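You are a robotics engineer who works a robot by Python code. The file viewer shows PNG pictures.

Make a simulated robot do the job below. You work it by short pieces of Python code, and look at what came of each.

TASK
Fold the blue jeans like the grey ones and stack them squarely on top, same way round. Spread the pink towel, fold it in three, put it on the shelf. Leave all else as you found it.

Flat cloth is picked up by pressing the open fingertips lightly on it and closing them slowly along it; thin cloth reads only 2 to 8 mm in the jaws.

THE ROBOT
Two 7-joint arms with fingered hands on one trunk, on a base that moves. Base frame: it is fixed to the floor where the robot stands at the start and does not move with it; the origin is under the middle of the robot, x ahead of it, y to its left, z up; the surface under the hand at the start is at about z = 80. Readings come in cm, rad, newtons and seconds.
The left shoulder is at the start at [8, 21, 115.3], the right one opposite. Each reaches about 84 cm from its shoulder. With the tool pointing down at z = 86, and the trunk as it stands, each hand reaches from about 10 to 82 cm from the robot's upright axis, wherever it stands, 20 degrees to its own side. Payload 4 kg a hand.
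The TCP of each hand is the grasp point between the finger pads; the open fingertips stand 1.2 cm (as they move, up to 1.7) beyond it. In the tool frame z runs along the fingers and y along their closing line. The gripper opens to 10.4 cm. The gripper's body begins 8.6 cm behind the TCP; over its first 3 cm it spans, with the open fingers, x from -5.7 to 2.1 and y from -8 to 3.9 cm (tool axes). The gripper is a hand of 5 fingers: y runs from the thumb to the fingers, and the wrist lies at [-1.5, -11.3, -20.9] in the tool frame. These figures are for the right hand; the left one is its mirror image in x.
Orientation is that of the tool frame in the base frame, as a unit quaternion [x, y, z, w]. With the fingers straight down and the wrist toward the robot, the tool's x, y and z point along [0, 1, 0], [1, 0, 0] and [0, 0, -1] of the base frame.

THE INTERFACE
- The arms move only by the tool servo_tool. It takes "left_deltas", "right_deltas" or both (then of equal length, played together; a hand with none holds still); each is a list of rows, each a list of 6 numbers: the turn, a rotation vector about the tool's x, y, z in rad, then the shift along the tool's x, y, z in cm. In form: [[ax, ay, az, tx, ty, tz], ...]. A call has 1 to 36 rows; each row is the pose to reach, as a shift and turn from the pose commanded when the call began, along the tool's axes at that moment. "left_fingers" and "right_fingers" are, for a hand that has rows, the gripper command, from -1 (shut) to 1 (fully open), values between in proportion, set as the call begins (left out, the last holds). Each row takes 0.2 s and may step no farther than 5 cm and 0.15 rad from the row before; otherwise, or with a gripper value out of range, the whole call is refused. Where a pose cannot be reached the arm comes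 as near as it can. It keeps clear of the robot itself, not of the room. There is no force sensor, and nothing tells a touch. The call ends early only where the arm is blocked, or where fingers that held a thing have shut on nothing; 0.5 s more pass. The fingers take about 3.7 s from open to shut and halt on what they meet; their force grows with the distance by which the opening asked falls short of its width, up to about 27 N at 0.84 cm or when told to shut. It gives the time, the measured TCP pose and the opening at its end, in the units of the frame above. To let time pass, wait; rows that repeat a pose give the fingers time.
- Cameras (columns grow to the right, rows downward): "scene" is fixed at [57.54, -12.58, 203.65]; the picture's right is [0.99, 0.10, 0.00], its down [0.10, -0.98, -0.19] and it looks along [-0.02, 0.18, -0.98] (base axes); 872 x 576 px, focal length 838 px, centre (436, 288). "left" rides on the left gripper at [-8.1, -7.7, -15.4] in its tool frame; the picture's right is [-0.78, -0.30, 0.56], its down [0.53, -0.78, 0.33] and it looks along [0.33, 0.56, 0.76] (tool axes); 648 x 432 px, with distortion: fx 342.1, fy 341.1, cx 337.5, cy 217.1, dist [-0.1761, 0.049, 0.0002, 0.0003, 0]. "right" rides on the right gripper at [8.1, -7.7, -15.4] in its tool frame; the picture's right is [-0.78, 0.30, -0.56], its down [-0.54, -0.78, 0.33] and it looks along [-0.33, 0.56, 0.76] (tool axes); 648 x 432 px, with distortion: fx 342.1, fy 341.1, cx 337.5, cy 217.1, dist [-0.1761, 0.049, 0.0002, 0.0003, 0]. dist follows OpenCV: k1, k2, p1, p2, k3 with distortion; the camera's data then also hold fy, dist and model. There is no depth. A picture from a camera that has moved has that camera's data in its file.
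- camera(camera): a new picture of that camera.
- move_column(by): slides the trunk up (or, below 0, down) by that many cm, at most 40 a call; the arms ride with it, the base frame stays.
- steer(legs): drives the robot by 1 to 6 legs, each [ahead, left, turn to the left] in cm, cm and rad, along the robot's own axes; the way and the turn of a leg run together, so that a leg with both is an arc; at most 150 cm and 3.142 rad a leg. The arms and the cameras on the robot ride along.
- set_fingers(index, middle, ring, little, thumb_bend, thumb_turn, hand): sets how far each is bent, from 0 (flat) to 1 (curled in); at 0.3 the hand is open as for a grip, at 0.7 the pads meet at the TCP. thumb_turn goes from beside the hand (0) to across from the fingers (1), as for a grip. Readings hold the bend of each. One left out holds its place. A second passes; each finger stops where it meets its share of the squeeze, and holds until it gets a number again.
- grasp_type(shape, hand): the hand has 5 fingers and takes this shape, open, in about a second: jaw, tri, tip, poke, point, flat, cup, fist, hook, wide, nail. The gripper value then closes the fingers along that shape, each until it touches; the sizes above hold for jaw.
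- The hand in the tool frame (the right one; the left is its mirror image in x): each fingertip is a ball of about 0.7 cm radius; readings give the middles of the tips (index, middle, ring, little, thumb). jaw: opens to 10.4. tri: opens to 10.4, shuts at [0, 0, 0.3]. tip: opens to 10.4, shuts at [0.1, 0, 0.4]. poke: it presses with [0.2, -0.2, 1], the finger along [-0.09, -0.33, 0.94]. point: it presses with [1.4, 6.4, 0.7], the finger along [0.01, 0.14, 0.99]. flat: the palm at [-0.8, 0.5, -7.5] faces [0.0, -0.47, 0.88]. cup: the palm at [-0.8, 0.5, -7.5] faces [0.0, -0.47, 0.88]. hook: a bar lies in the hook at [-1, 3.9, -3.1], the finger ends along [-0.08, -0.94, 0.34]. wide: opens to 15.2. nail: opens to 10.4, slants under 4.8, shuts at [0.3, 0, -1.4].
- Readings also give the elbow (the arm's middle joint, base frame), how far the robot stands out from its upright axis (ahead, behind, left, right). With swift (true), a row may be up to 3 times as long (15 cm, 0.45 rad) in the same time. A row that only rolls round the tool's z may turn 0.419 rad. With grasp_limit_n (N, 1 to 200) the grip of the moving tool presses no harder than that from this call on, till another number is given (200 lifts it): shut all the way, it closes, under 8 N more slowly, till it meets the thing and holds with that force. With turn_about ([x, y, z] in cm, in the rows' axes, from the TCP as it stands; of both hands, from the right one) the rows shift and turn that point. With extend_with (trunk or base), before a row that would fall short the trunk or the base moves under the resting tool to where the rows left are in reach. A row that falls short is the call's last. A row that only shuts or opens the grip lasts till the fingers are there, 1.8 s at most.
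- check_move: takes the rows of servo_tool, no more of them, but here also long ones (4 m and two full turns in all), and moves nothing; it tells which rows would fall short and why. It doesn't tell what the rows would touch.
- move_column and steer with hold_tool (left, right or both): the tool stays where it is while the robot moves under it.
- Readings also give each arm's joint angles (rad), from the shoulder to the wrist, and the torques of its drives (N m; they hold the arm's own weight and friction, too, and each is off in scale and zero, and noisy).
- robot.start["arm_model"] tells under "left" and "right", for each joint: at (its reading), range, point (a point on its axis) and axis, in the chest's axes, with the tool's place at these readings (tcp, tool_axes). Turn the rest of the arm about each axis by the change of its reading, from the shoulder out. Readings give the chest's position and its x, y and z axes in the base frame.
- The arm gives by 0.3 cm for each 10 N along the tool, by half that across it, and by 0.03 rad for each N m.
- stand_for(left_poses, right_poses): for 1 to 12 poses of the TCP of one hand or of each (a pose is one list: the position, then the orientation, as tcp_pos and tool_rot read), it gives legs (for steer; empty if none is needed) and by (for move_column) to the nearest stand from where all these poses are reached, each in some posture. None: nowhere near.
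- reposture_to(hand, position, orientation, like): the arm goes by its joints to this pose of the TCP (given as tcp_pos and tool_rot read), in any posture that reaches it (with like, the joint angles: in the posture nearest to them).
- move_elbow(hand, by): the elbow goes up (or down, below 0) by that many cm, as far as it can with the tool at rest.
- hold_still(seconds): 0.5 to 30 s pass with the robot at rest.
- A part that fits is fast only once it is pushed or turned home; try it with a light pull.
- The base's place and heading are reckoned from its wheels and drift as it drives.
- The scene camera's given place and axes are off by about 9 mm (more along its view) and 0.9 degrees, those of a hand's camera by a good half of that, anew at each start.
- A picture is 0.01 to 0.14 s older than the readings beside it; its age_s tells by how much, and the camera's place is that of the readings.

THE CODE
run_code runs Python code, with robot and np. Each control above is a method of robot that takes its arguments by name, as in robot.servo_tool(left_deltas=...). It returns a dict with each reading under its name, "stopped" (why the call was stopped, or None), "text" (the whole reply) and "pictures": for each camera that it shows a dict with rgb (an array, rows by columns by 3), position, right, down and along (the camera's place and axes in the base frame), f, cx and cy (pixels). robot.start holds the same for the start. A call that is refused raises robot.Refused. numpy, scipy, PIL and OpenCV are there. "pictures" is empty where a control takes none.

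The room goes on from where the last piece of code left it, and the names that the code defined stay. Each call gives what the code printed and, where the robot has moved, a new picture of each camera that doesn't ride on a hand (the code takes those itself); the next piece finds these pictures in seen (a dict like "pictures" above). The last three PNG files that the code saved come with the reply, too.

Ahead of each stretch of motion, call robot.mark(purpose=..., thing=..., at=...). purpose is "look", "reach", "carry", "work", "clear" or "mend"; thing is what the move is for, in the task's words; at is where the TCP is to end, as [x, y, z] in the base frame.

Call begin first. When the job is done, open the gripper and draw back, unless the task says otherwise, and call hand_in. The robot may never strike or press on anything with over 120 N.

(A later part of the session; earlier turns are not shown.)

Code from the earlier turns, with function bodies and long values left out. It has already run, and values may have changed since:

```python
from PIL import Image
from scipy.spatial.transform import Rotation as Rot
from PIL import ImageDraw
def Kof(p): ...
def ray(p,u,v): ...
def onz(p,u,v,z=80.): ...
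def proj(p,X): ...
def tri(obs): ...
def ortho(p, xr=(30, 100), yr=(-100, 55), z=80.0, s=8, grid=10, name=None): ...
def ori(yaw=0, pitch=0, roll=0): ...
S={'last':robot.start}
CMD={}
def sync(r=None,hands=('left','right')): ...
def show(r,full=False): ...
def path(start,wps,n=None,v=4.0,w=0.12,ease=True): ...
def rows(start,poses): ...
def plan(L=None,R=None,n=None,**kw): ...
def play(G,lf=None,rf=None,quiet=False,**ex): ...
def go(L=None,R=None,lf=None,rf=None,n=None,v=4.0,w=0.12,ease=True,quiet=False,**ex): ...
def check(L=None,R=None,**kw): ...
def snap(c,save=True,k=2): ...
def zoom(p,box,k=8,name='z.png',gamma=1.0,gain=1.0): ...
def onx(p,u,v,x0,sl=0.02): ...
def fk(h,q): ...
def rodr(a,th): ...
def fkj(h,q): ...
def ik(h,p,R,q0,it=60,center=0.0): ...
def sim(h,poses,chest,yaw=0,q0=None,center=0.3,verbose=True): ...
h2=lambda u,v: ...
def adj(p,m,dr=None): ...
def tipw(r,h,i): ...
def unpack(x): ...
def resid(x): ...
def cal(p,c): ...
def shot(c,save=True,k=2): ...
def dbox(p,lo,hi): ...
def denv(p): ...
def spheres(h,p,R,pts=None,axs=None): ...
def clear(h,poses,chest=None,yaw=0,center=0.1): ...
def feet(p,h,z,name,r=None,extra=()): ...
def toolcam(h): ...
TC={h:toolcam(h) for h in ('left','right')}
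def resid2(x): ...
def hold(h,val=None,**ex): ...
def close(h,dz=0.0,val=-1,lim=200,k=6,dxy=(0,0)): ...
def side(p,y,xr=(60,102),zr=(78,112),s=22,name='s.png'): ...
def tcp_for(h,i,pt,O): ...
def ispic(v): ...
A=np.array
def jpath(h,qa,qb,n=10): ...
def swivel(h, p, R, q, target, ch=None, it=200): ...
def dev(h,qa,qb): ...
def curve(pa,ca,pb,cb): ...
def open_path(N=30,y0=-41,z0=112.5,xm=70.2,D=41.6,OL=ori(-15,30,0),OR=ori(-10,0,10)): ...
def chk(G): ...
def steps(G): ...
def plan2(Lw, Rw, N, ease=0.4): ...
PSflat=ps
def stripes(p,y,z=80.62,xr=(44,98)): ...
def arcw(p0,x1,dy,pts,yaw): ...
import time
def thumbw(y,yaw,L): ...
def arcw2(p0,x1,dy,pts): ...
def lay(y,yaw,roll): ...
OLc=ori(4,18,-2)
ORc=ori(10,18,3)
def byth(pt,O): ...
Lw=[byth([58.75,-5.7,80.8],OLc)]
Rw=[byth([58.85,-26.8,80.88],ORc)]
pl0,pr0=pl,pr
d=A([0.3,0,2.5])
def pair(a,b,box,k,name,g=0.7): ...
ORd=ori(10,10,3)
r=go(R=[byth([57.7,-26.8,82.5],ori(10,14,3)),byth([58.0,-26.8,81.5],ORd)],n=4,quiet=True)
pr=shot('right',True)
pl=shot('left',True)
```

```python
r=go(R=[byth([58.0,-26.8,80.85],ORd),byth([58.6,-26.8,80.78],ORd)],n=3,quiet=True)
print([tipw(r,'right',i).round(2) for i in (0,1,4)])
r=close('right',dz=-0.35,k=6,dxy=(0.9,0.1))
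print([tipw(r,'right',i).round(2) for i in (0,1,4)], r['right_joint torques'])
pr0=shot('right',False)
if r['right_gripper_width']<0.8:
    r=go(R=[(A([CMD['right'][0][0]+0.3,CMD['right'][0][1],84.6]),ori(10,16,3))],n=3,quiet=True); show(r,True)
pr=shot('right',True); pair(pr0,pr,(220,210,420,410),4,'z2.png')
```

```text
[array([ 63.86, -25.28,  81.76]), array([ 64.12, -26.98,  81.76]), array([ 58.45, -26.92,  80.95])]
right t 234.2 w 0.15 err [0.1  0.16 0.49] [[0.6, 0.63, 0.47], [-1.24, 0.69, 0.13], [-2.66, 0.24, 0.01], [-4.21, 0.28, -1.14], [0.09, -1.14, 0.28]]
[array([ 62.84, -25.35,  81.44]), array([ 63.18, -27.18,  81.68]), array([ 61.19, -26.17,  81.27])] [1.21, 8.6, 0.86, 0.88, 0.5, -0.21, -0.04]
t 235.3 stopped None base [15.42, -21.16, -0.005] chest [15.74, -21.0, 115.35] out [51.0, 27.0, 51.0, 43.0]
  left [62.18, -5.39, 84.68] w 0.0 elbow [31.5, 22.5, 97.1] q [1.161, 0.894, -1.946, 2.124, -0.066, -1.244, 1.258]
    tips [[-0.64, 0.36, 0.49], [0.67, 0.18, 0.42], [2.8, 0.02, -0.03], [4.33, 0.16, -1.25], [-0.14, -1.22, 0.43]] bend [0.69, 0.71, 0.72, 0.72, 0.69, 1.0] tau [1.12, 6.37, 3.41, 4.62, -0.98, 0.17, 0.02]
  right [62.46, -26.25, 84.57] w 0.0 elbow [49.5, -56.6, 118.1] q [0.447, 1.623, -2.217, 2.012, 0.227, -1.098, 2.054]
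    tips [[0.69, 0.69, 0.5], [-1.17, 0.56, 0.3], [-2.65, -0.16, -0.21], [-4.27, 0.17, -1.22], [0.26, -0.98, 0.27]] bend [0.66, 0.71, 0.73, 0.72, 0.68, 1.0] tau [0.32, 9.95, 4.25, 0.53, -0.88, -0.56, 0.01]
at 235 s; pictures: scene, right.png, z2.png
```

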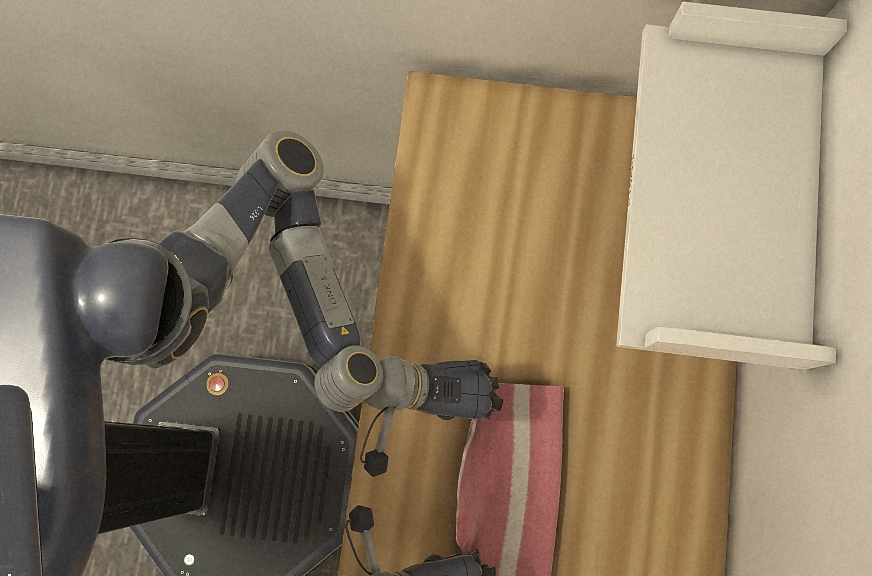

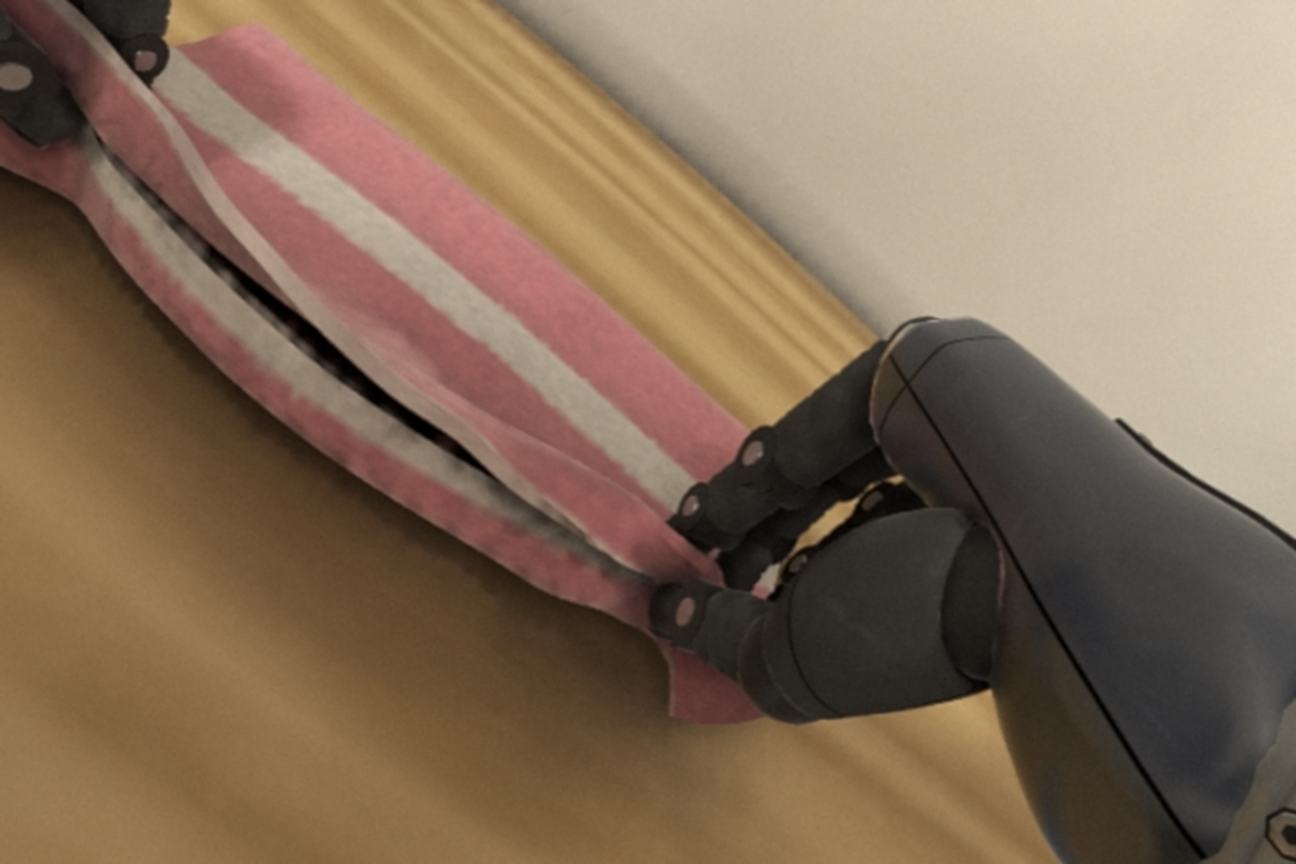

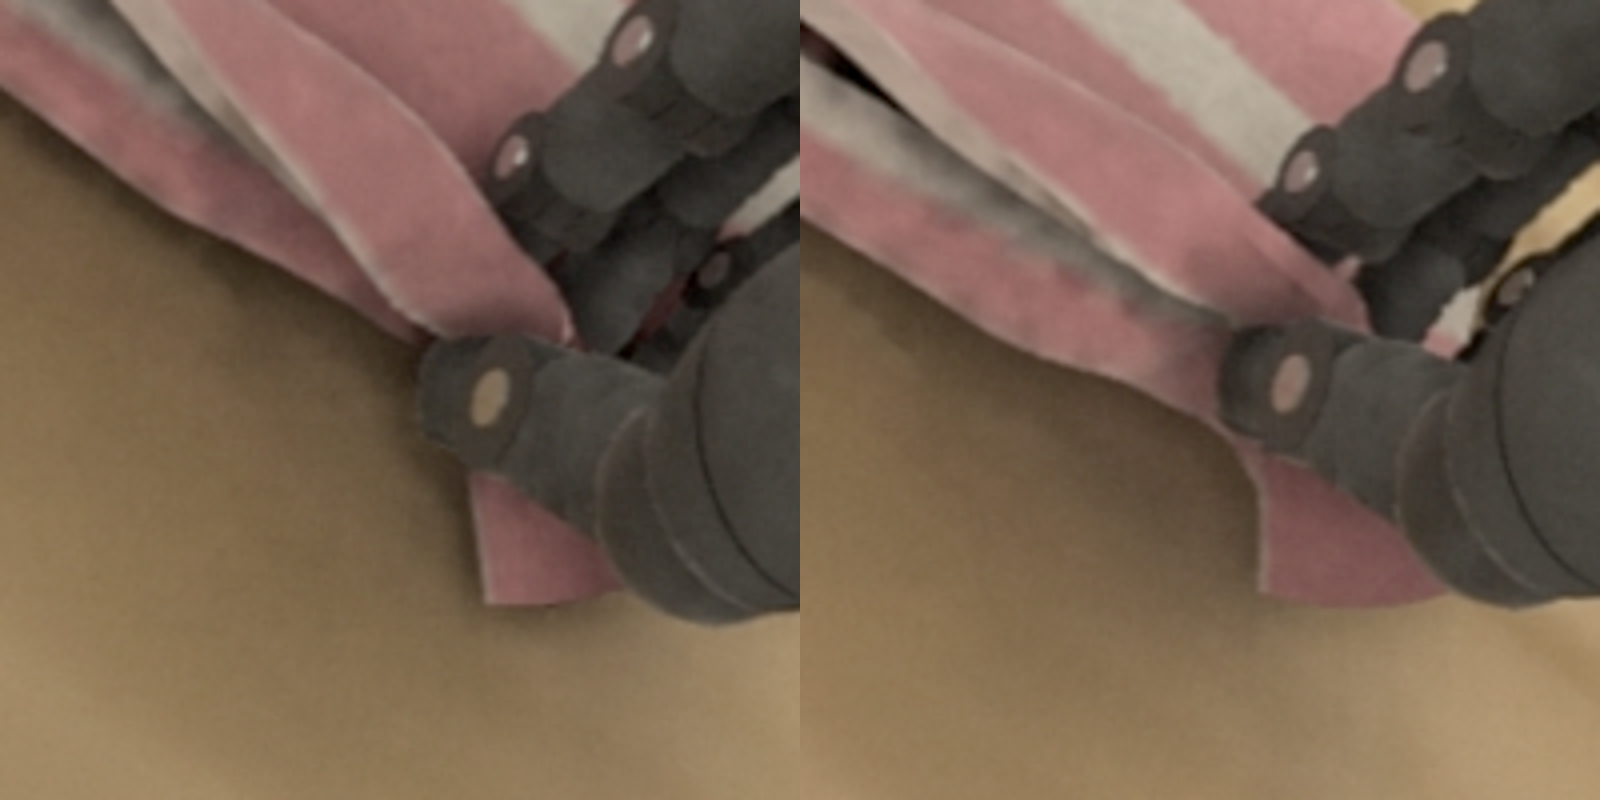

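```python
robot.mark(purpose='carry',thing='pink towel',at=[83,23,108.6])
yl,yr=CMD['left'][0][1],CMD['right'][0][1]; print(yl,yr)
Lw=[(A([65,yl,90.]),ori(4,20,-2)),(A([69.5,yl,98.5]),ori(4,22,-2))]; Rw=[(A([65.3,yr,90.]),ori(10,19,3)),(A([69.7,yr,98.5]),ori(10,22,3))]
G=plan(Lw,Rw,v=2.8); [clear(h,G[h]) for h in G]
if chk(G):
    r=play(G); show(r,True); pl=shot('left',True); pr=shot('right',True)
```

```text
-5.42949904017711 -26.249750426516535
left ik err 0.0 marg 0.45 {'shelf': (4.3, 'fing', 5), 'sideR': (7.3, 'fing', 5)}
right ik err 0.0 marg 0.55 {}
6 rows: every row is in reach
t 237.1 stopped None base [15.41, -21.16, -0.005] chest [15.77, -21.02, 115.46] out [58.0, 27.0, 50.0, 46.0]
  left [69.31, -5.43, 98.65] w 0.0 elbow [40.4, 21.8, 103.5] q [0.853, 1.171, -1.391, 2.063, 0.361, -1.422, 1.11]
  right [69.7, -26.29, 98.52] w 0.0 elbow [46.1, -59.6, 124.4] q [0.581, 1.855, -1.847, 1.953, 0.595, -0.97, 1.709]
  err left [-0.19 -0.    0.15] 0.002
  err right [ 0.   -0.04  0.02] 0.002
t 237.1 stopped None base [15.41, -21.16, -0.005] chest [15.77, -21.02, 115.46] out [58.0, 27.0, 50.0, 46.0]
  left [69.31, -5.43, 98.65] w 0.0 elbow [40.4, 21.8, 103.5] q [0.853, 1.171, -1.391, 2.063, 0.361, -1.422, 1.11]
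    tips [[-0.76, 0.45, 0.48], [0.79, 0.14, 0.52], [2.8, 0.02, -0.03], [4.33, 0.16, -1.25], [-0.14, -1.22, 0.43]] bend [0.69, 0.71, 0.72, 0.72, 0.69, 1.0] tau [1.69, 9.4, 3.92, 2.72, -1.11, 0.38, 0.08]
  right [69.7, -26.29, 98.52] w 0.0 elbow [46.1, -59.6, 124.4] q [0.581, 1.855, -1.847, 1.953, 0.595, -0.97, 1.709]
    tips [[0.69, 0.69, 0.5], [-1.17, 0.56, 0.3], [-2.65, -0.16, -0.21], [-4.27, 0.17, -1.22], [0.26, -0.98, 0.27]] bend [0.66, 0.71, 0.73, 0.72, 0.68, 1.0] tau [0.25, 10.51, 4.97, -1.11, -1.08, -0.22, 0.11]
at 238 s; pictures: scene, left.png, right.png
```

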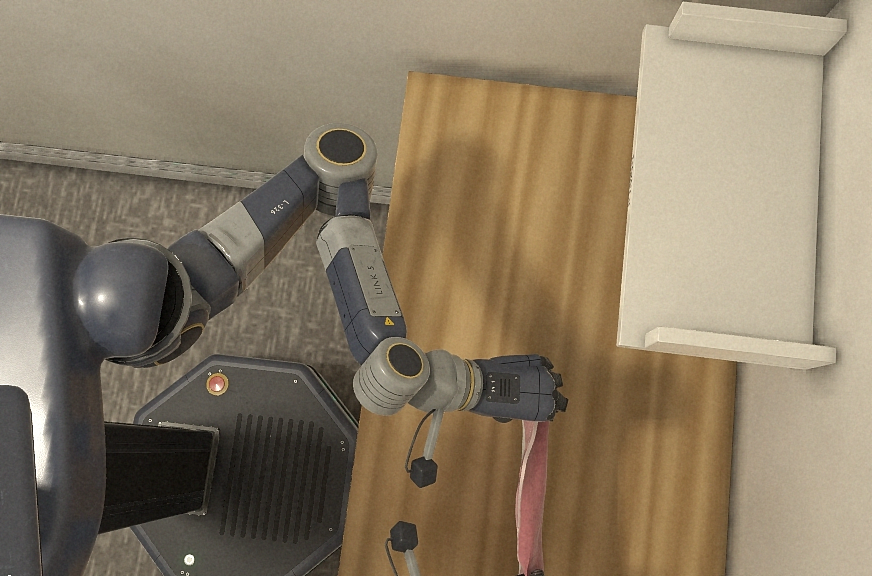

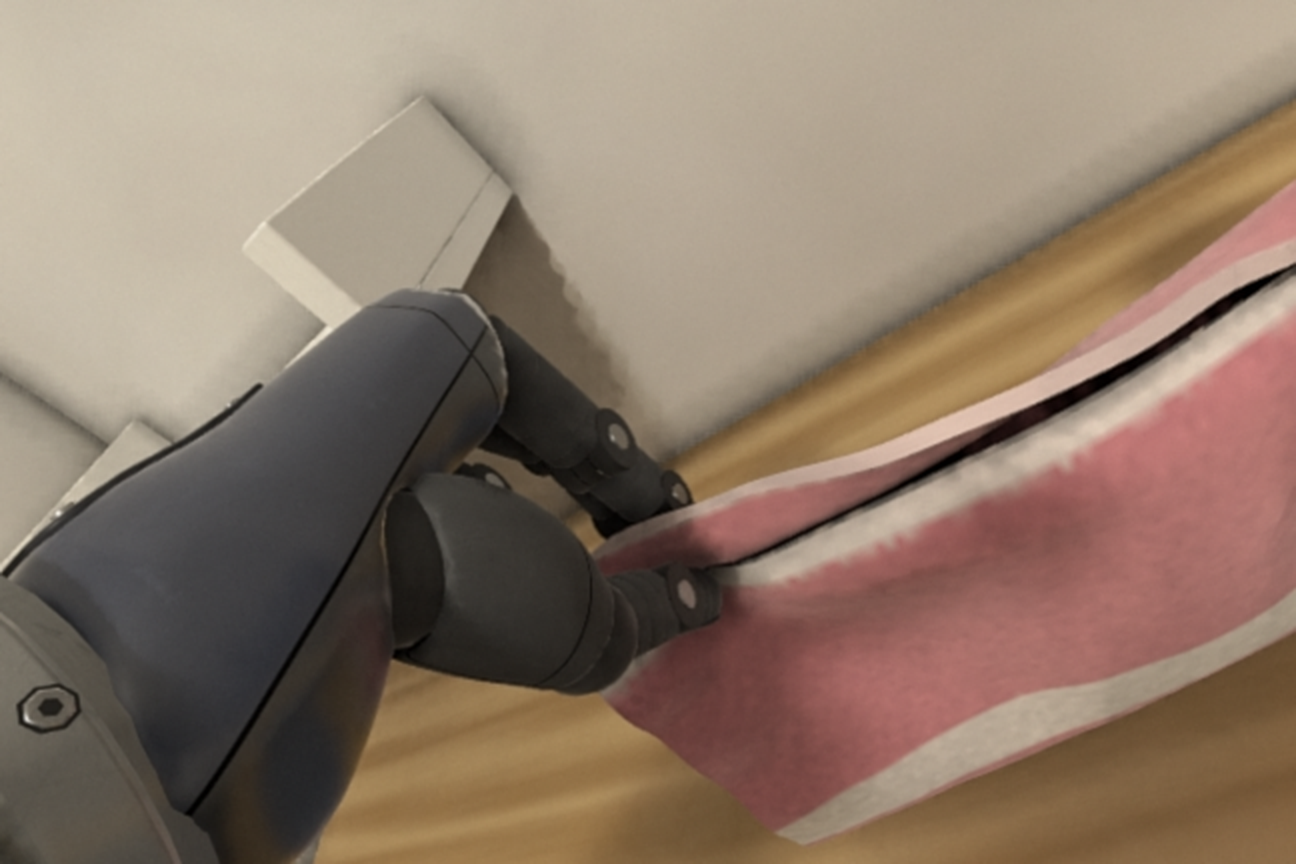

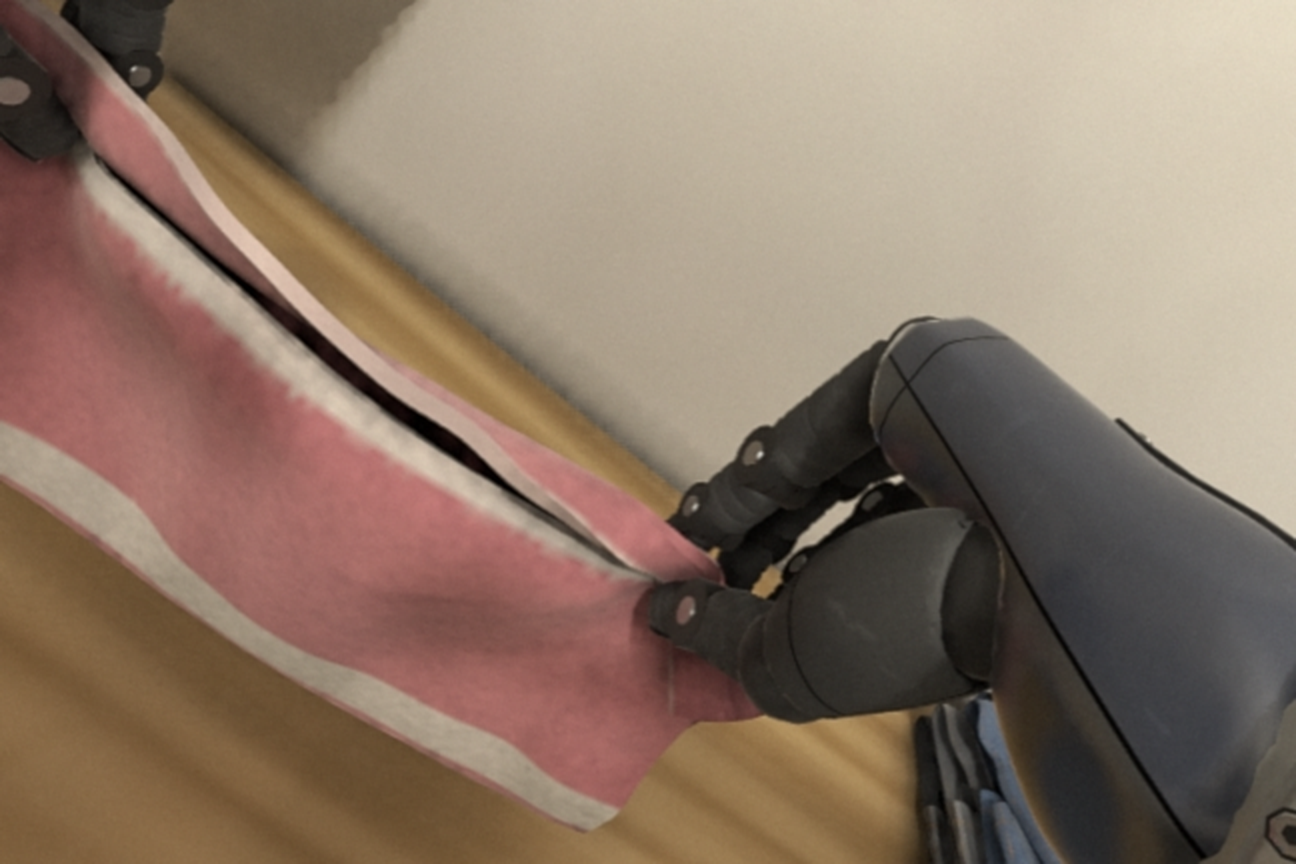

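```python
Lw=[(A([70,yl,114.]),ori(4,32,-2)),(A([76,yl,129.5]),ori(4,46,-2))]; Rw=[(A([70.2,yr,114.]),ori(10,32,3)),(A([76.2,yr,129.5]),ori(10,46,3))]
G=plan(Lw,Rw,v=3.6); [clear(h,G[h]) for h in G]
if chk(G):
    r=play(G)
    e=A(r['left_elbow'])[:2]-[15.41,-21.16]; th=np.radians(20); ey=-14+e[0]*np.sin(th)+e[1]*np.cos(th)+6.5; print('elbow out after steer',ey)
    if not r['stopped'] and ey<44.5:
        r=robot.steer(legs=[[7.3,6.05,0.354]]); S['last']=r; sync(r); show(r,True)
    pl=shot('left',True); pr=shot('right',True)
```

```text
left ik err 0.0 marg 0.49 {'shelf': (4.6, 'fing', 0), 'sideR': (7.5, 'fing', 0)}
right ik err 0.0 marg 0.56 {}
9 rows: every row is in reach
t 243.7 stopped None base [15.41, -21.16, -0.005] chest [15.79, -21.03, 115.38] out [63.0, 27.0, 48.0, 45.0]
  left [75.8, -5.35, 129.61] w 0.0 elbow [46.8, 18.8, 118.2] q [0.641, 1.709, -0.866, 1.733, 0.574, -1.431, 0.902]
  right [76.22, -26.27, 129.55] w 0.0 elbow [47.3, -58.8, 122.4] q [0.543, 1.84, -1.031, 1.642, 0.733, -1.173, 0.995]
  err left [-0.2   0.08  0.11] 0.002
  err right [ 0.02 -0.02  0.05] 0.006
elbow out after steer 40.78612942559764
t 246.5 stopped None base [21.29, -14.14, 0.337] chest [22.0, -13.69, 115.38] out [63.0, 27.0, 48.0, 44.0]
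  left [73.21, 21.48, 129.49] w 0.0 elbow [37.6, 34.2, 118.2] q [0.639, 1.707, -0.867, 1.731, 0.571, -1.428, 0.902]
    tips [[-0.68, 0.34, 0.53], [0.74, 0.37, 0.5], [2.8, 0.02, -0.03], [4.33, 0.16, -1.25], [-0.05, -1.09, 0.39]] bend [0.68, 0.71, 0.72, 0.72, 0.69, 1.0] tau [1.32, 11.94, 4.3, -0.41, -0.93, 0.57, 0.04]
  right [80.66, 1.96, 129.43] w 0.0 elbow [65.3, -37.0, 119.7] q [0.487, 1.756, -0.953, 1.642, 0.668, -1.236, 0.916]
    tips [[0.68, 0.85, 0.6], [-1.13, 0.53, 0.34], [-2.65, -0.16, -0.21], [-4.27, 0.17, -1.22], [0.25, -0.85, 0.28]] bend [0.65, 0.71, 0.73, 0.72, 0.69, 1.0] tau [0.8, 12.16, 5.31, -0.61, -1.05, 0.7, 0.15]
at 248 s; pictures: scene, left.png, right.png
```

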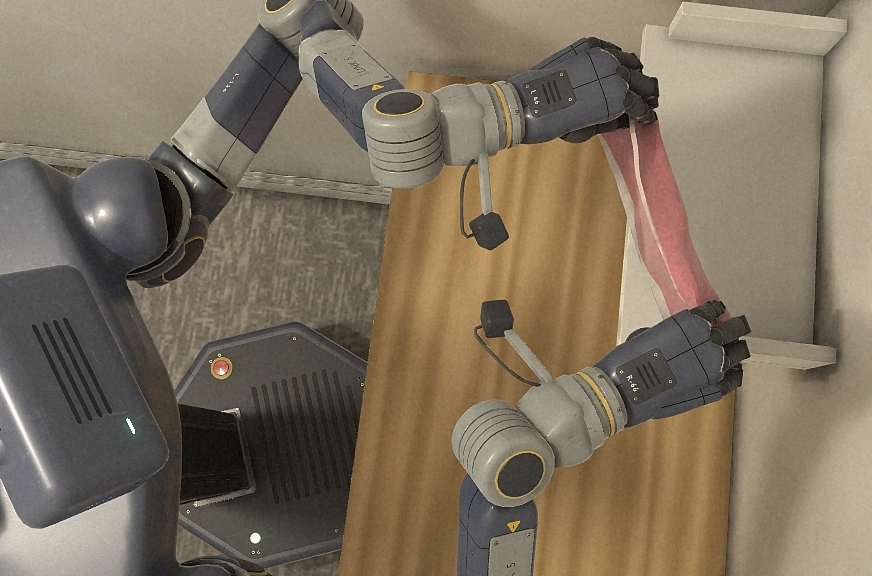

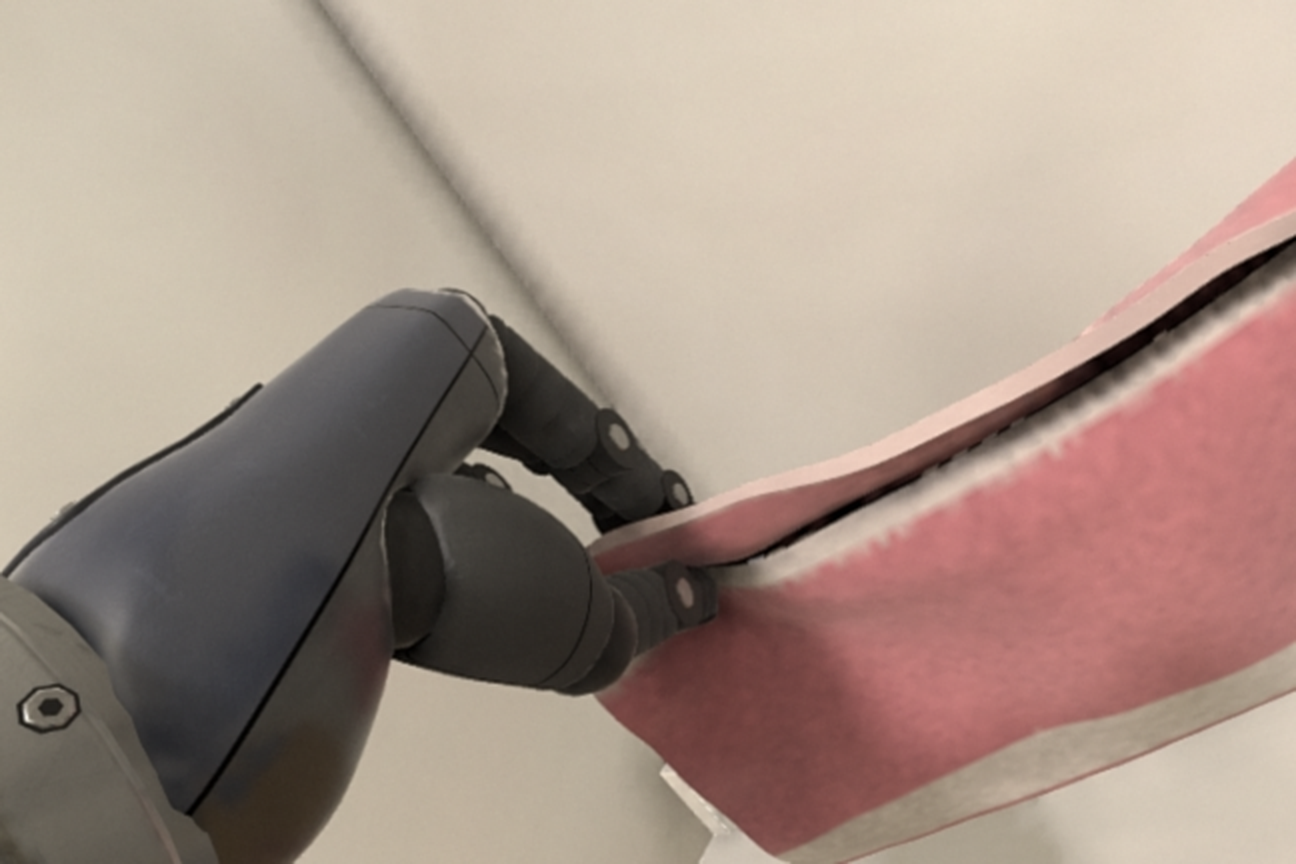

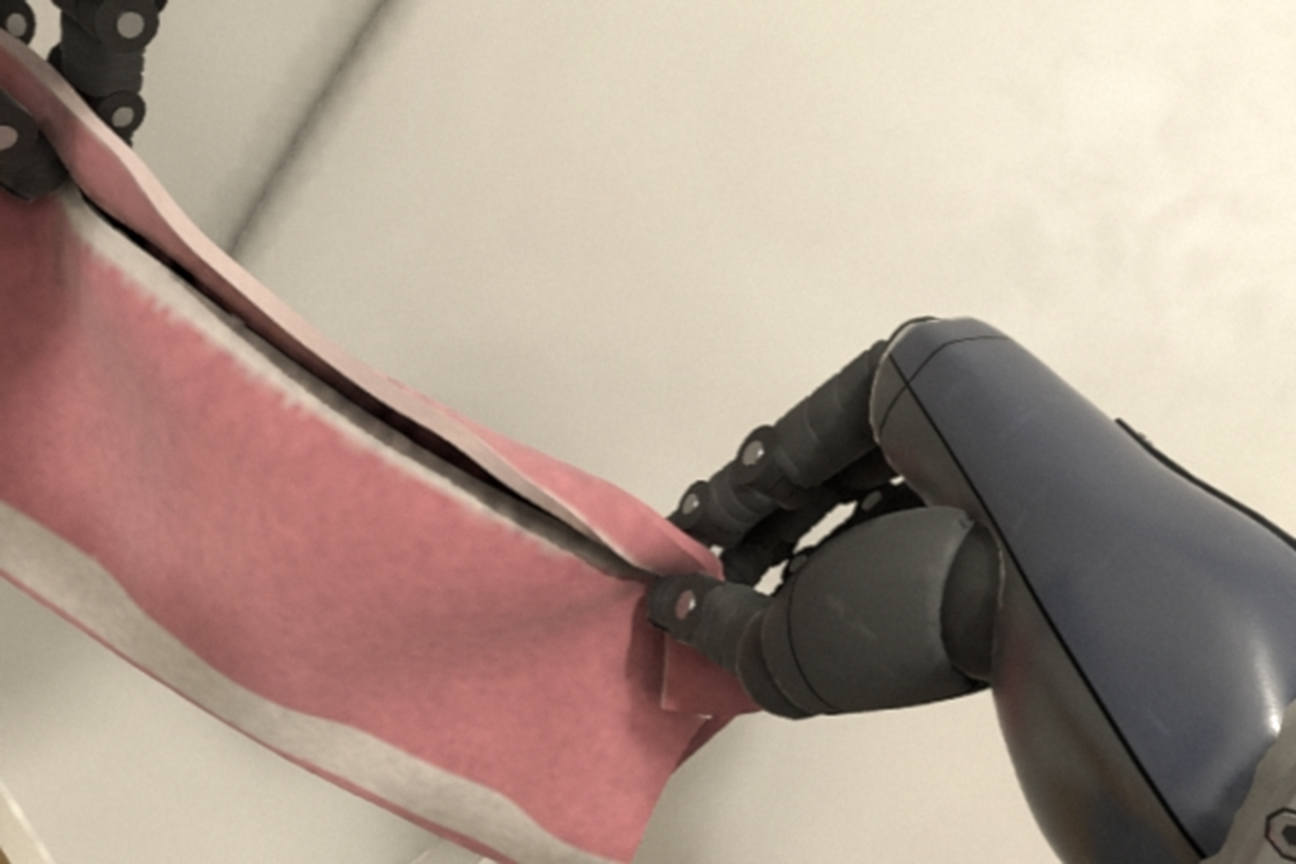

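```python
ps=shot('scene',False); r=S['last']
im=Image.fromarray(ps['rgb']).resize((1744,1152),Image.LANCZOS); d=ImageDraw.Draw(im)
for h in ('left','right'):
    p_=A(r[h+'_tcp_pos']); R_=Rot.from_quat(r[h+'_tool_rot'])
    for q in [p_+R_.apply(TC[h]),p_,tipw(r,h,0),tipw(r,h,2),A(r[h+'_elbow'])]:
        u,v=proj(ps,q); d.ellipse([2*u-4,2*v-4,2*u+4,2*v+4],outline='red')
    print(h,np.round(proj(ps,p_+R_.apply(TC[h])),1))
im.crop((700,0,1744,900)).save('z1.png')
for h,p_,O,px in (('left',[69.31,-5.43,98.65],ori(4,22,-2),(424,471)),('right',[69.7,-26.29,98.52],ori(10,22,3),(404,536))): print(h,np.round(proj(ps,A(p_)+O.apply(TC[h])),1),px)
ortho(PSflat,(70,104),(-4,50),106,s=20,grid=5,name='o1.png')
```

```text
Traceback (most recent call last):
  File "code130", line 5, in <module>
    for q in [p_+R_.apply(TC[h]),p_,tipw(r,h,0),tipw(r,h,2),A(r[h+'_elbow'])]:
                 ~~~~~~~~^^^^^^^
IndexError: tuple index out of range
at 249 s; pictures: none, as the robot has not moved
```

```python
CAMT={'left':A([-8.1,-7.7,-15.4]),'right':A([8.1,-7.7,-15.4])}
im=Image.fromarray(ps['rgb']).resize((1744,1152),Image.LANCZOS); d=ImageDraw.Draw(im)
for h in ('left','right'):
    p_=A(r[h+'_tcp_pos']); R_=Rot.from_quat(r[h+'_tool_rot'])
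    for q in [p_+R_.apply(CAMT[h]),p_,tipw(r,h,0),tipw(r,h,2),A(r[h+'_elbow'])]:
        u,v=proj(ps,q); d.ellipse([2*u-4,2*v-4,2*u+4,2*v+4],outline='red')
    print(h,np.round(proj(ps,p_+R_.apply(CAMT[h])),1))
im.crop((700,0,1744,900)).save('z1.png')
for h,p_,O,px in (('left',[69.31,-5.43,98.65],ori(4,22,-2),(424,471)),('right',[69.7,-26.29,98.52],ori(10,22,3),(404,536))): print(h,np.round(proj(ps,A(p_)+O.apply(CAMT[h])),1),px)
ortho(PSflat,(70,104),(-4,50),106,s=20,grid=5,name='o1.png')
```

```text
left [508.8 224.7]
right [518.3 316.1]
left [436.6 468.3] (424, 471)
right [417.9 536.9] (404, 536)
at 249 s; pictures: z1.png, o1.png
```

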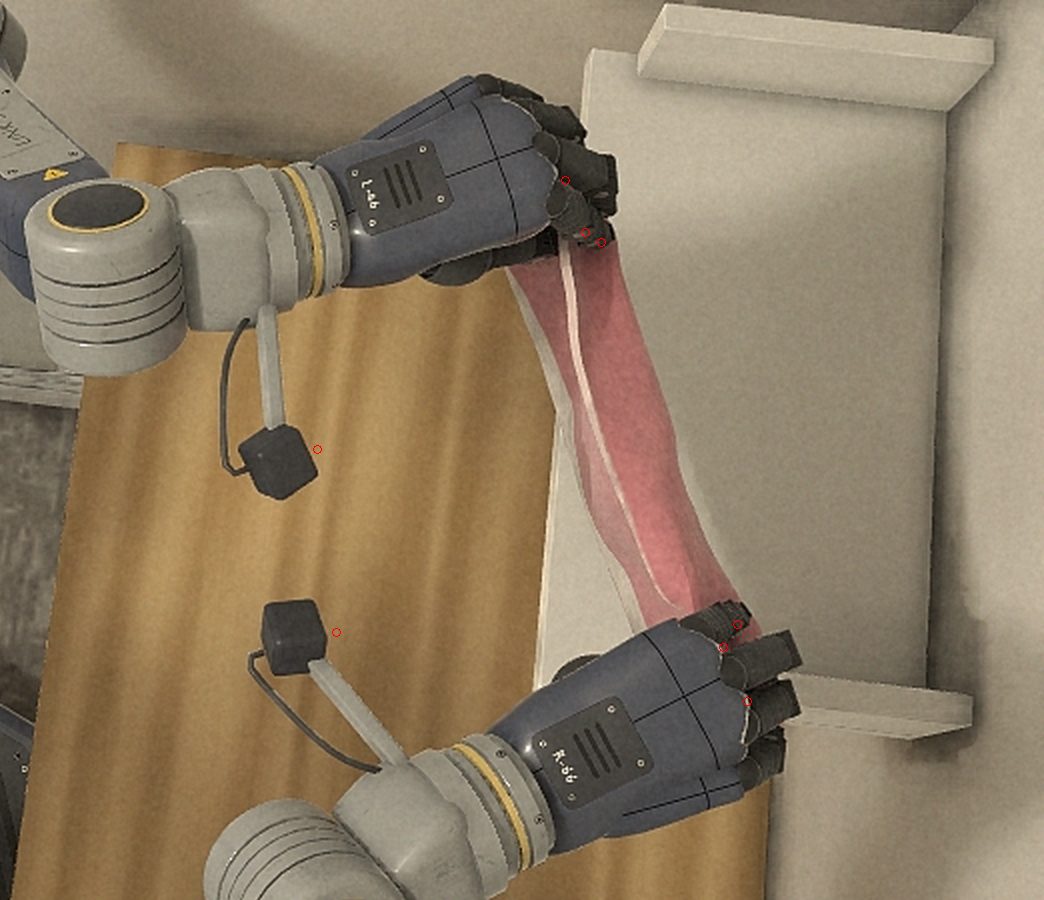

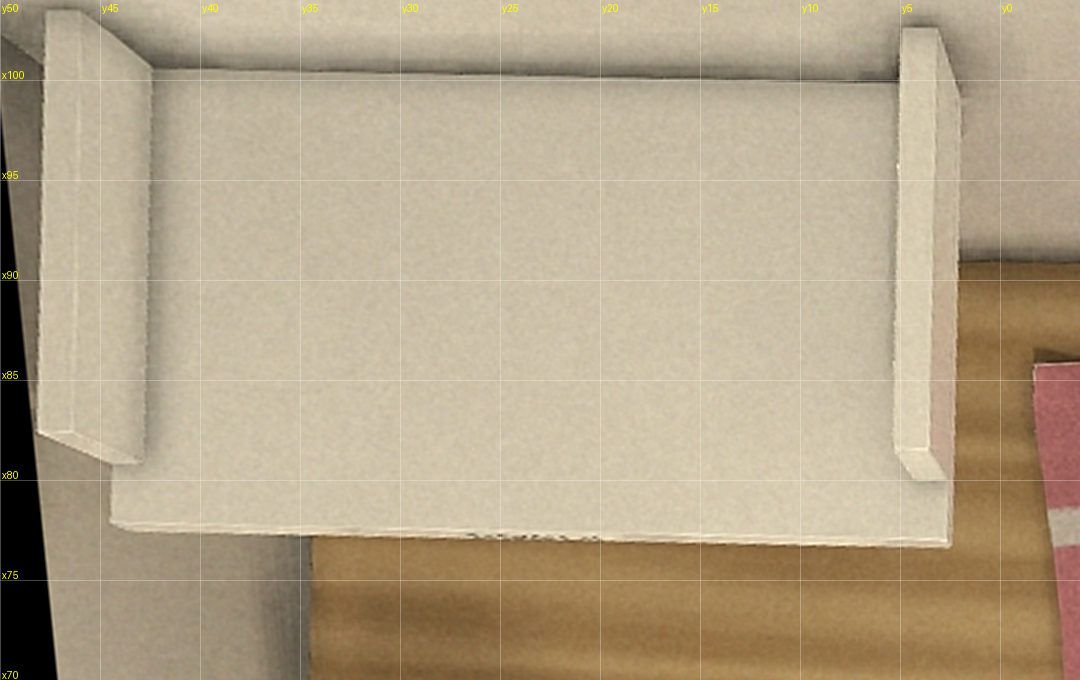

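```python
pL,RL=CMD['left']; pR,RR=CMD['right']; m0=(pL+pR)/2; dv=pL-pR; D=np.linalg.norm(dv[:2]); a0=np.degrees(np.arctan2(-dv[0],dv[1])); print(m0,D,a0)
K=[((86,20.3,128.8),6,47),((93.3,23.25,125),-1.2,48),((94.8,23.25,121.6),-1.2,48),((92.5,23.25,119.3),-1.2,45),((88.5,23.25,116),-1.2,39),((85.1,23.25,112.3),-1.2,31),((83.2,23.25,108.8),-1.2,24)]
Lw=[];Rw=[]
for m,a,p in K:
    u=A([-np.sin(np.radians(a)),np.cos(np.radians(a)),0]); ex=2 if a<0 else 1
    Lw.append((A(m)+u*D/2+[0.2,0,0],ori(4+a+ex,p,-2))); Rw.append((A(m)-u*D/2,ori(10+a+ex,p,3)))
G=plan2(Lw,Rw,26,ease=0.5); steps(G)
ch=A(S['last']['chest position']); hb=np.degrees(S['last']['robot x, y, heading'][2])
for h in G: clear(h,G[h],ch,hb)
print([(p.round(0).tolist()) for p,_ in G['right'][:14]])
if chk(G):
    robot.mark(purpose='carry',thing='pink towel',at=Lw[-1][0].round(1).tolist())
    r=play(G); pl=shot('left',True); pr=shot('right',True); ps=shot('scene',False)
    ims=[ortho(p_,(72,103),(0,47),107.8,s=11,grid=5) for p_ in (ps,pl,pr)]
    W=Image.new('RGB',(ims[0].width*3,ims[0].height)); [W.paste(im,(i*im.width,0)) for i,im in enumerate(ims)]; W.save('o1.png')
```

```text
[ 76.935  11.72  129.46 ] 20.89336976172106 20.889846891908082
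left max step 2.44 cm 0.049 rad
right max step 2.35 cm 0.049 rad
left ik err 0.0 marg 0.48 {'shelf': (3.4, 'thumb', 25), 'sideL': (3.2, 'fing', 25), 'wallB': (3.6, 'fing', 14), 'wallL': (6.6, 'wrist', 25)}
right ik err 0.0 marg 0.52 {'shelf': (3.4, 'thumb', 25), 'sideR': (3.8, 'kn', 25), 'wallB': (3.6, 'fing', 15)}
[[81.0, 3.0, 129.0], [81.0, 3.0, 129.0], [82.0, 4.0, 129.0], [82.0, 5.0, 129.0], [83.0, 6.0, 129.0], [84.0, 7.0, 129.0], [85.0, 8.0, 129.0], [86.0, 9.0, 129.0], [87.0, 10.0, 129.0], [88.0, 10.0, 129.0], [89.0, 11.0, 128.0], [91.0, 12.0, 127.0], [92.0, 13.0, 126.0], [93.0, 13.0, 125.0]]
26 rows: every row is in reach
t 255.5 stopped None base [21.29, -14.13, 0.337] chest [22.0, -13.68, 115.42] out [77.0, 27.0, 47.0, 29.0]
  left [83.59, 33.56, 108.91] w 0.0 elbow [37.5, 33.8, 109.8] q [0.632, 1.421, -0.942, 1.056, 1.122, -0.946, 0.005]
  right [82.93, 12.84, 108.86] w 0.0 elbow [64.9, -22.2, 114.1] q [-0.021, 1.55, -1.232, 1.18, 0.41, -1.468, 1.218]
  err left [-0.03 -0.13  0.11] 0.006
  err right [-0.05  0.03  0.06] 0.007
at 256 s; pictures: scene, left.png, right.png, o1.png
```

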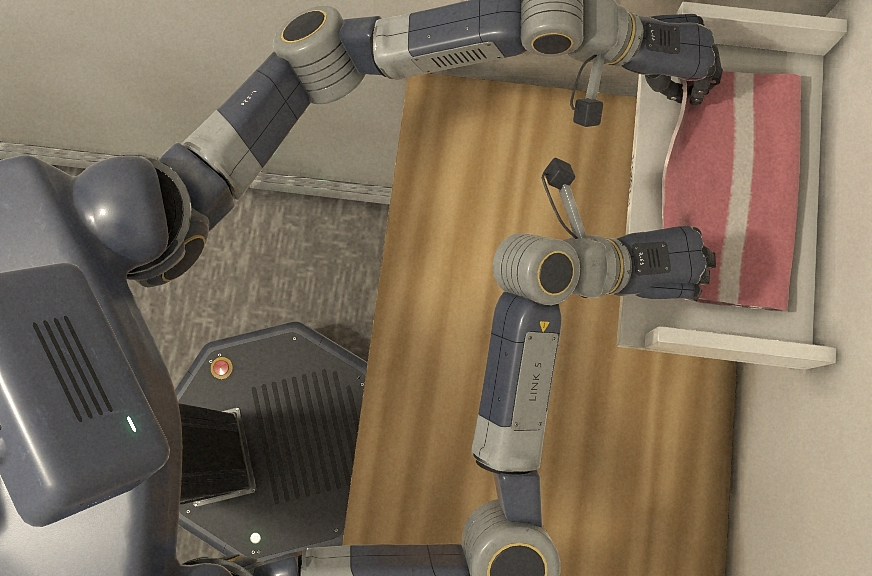

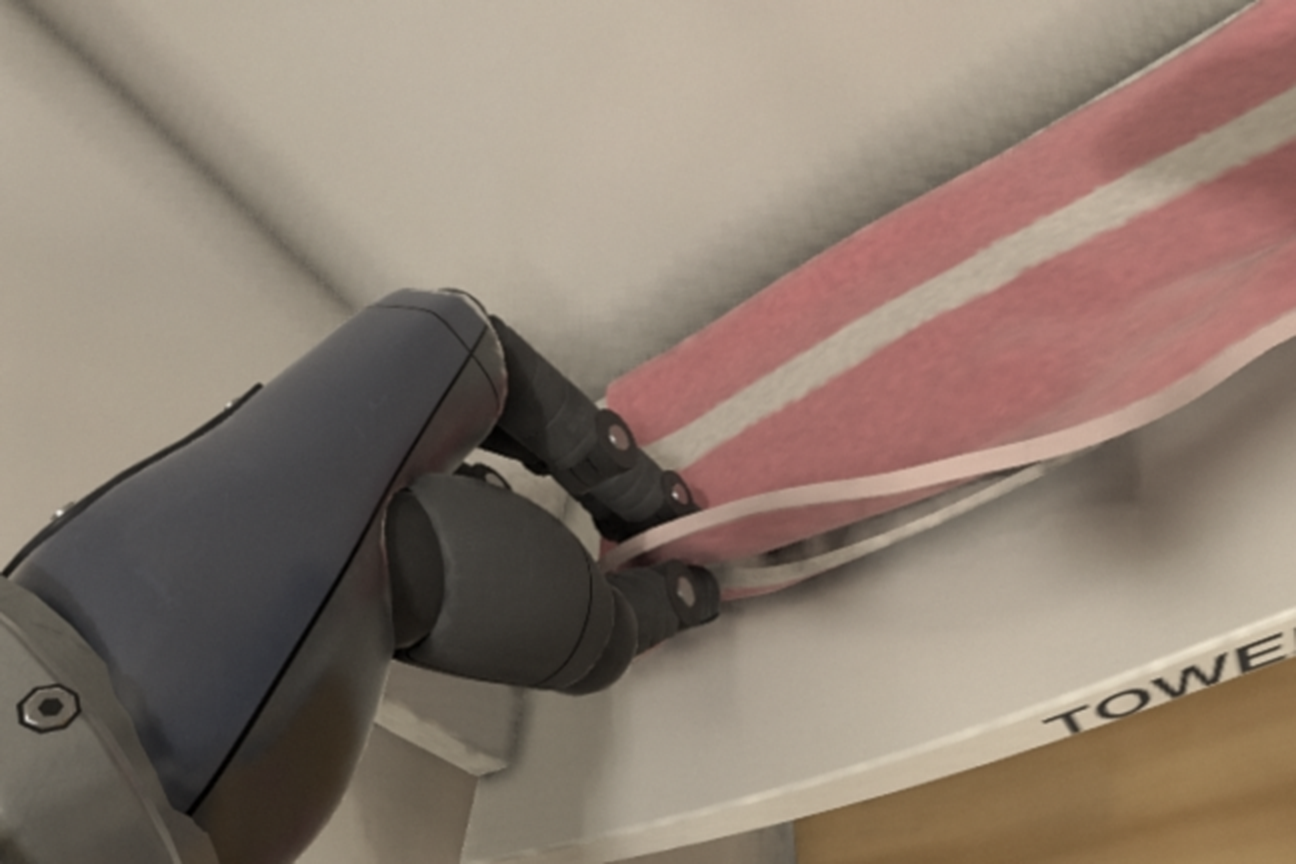

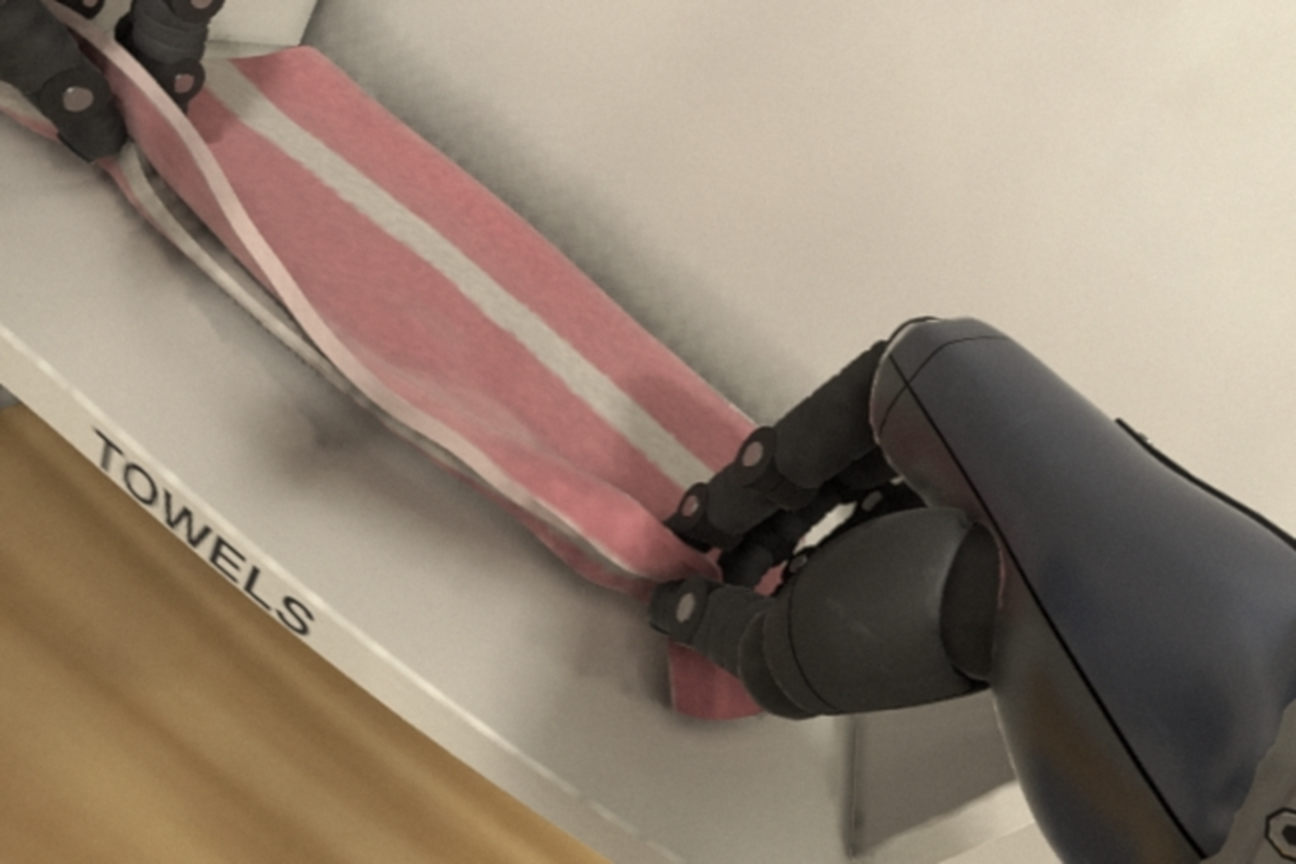

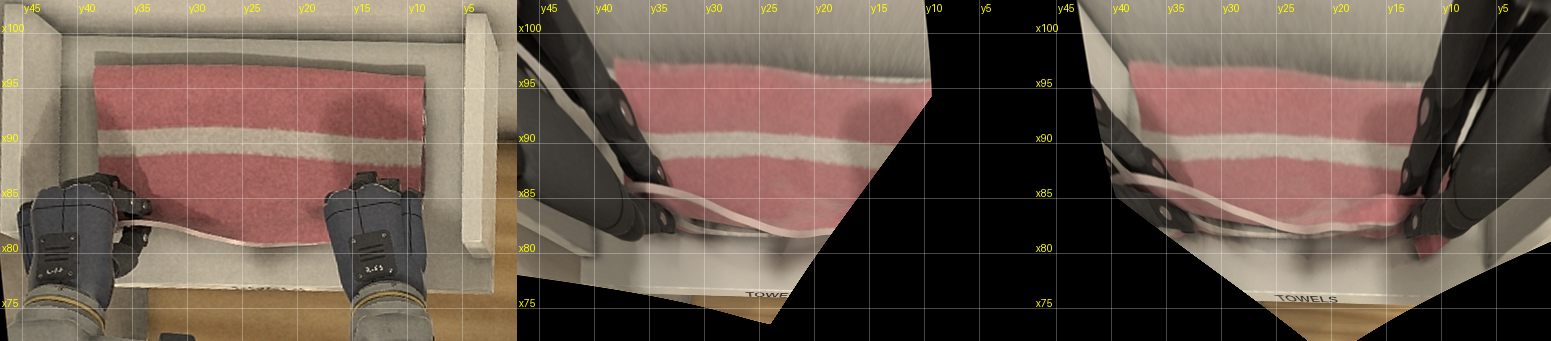

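```python
robot.mark(purpose='clear',thing='pink towel',at=[78.5,33.5,111])
d=A([-0.6,0,0.3])
play({h:[(CMD[h][0]+d*(i+1)/4,CMD[h][1]) for i in range(4)] for h in CMD},lf=-0.2,rf=-0.2,quiet=True)
r=hold(['left','right'],-0.2)
print([tipw(r,h,i).round(2) for h in ('left','right') for i in (0,4)])
Lw=[(CMD['left'][0]+[-2.6,0,0.3],None),(CMD['left'][0]+[-4.2,-0.5,2.0],None)]; Rw=[(CMD['right'][0]+[-2.6,0,0.3],None),(CMD['right'][0]+[-4.2,-0.5,2.0],None)]
G=plan(Lw,Rw,n=5)
for h in G: clear(h,G[h],ch,hb)
r=play(G); time.sleep(1)
pl=shot('left',True); pr=shot('right',True); ps=shot('scene',False)
ims=[ortho(p_,(72,103),(0,47),107.8,s=11,grid=5) for p_ in (ps,pl,pr)]
W=Image.new('RGB',(ims[0].width*3,ims[0].height)); [W.paste(im,(i*im.width,0)) for i,im in enumerate(ims)]; W.save('o1.png')
```

```text
[array([ 85.72,  33.14, 109.95]), array([ 80.53,  33.33, 107.63]), array([ 84.76,  13.92, 109.93]), array([ 79.85,  12.27, 107.7 ])]
left ik err 0.0 marg 0.78 {'shelf': (3.8, 'thumb', 0), 'sideL': (3.4, 'fing', 0), 'wallL': (6.5, 'elbow', 4)}
right ik err 0.0 marg 0.37 {'shelf': (3.9, 'thumb', 0), 'sideR': (4.1, 'kn', 0)}
t 259.2 stopped None base [21.29, -14.13, 0.337] chest [21.95, -13.69, 115.39] out [74.0, 27.0, 50.0, 28.0]
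  left [78.73, 33.03, 111.2] w 4.03 elbow [34.3, 35.4, 109.4] q [0.754, 1.408, -0.916, 1.267, 1.119, -1.054, 0.086]
  right [78.1, 12.23, 111.08] w 4.22 elbow [64.9, -22.0, 115.3] q [-0.03, 1.59, -1.218, 1.323, 0.44, -1.627, 1.264]
  err left [-0.09 -0.16  0.1 ] 0.006
  err right [-0.08 -0.08 -0.02] 0.007
at 259 s; pictures: scene, left.png, right.png, o1.png
```

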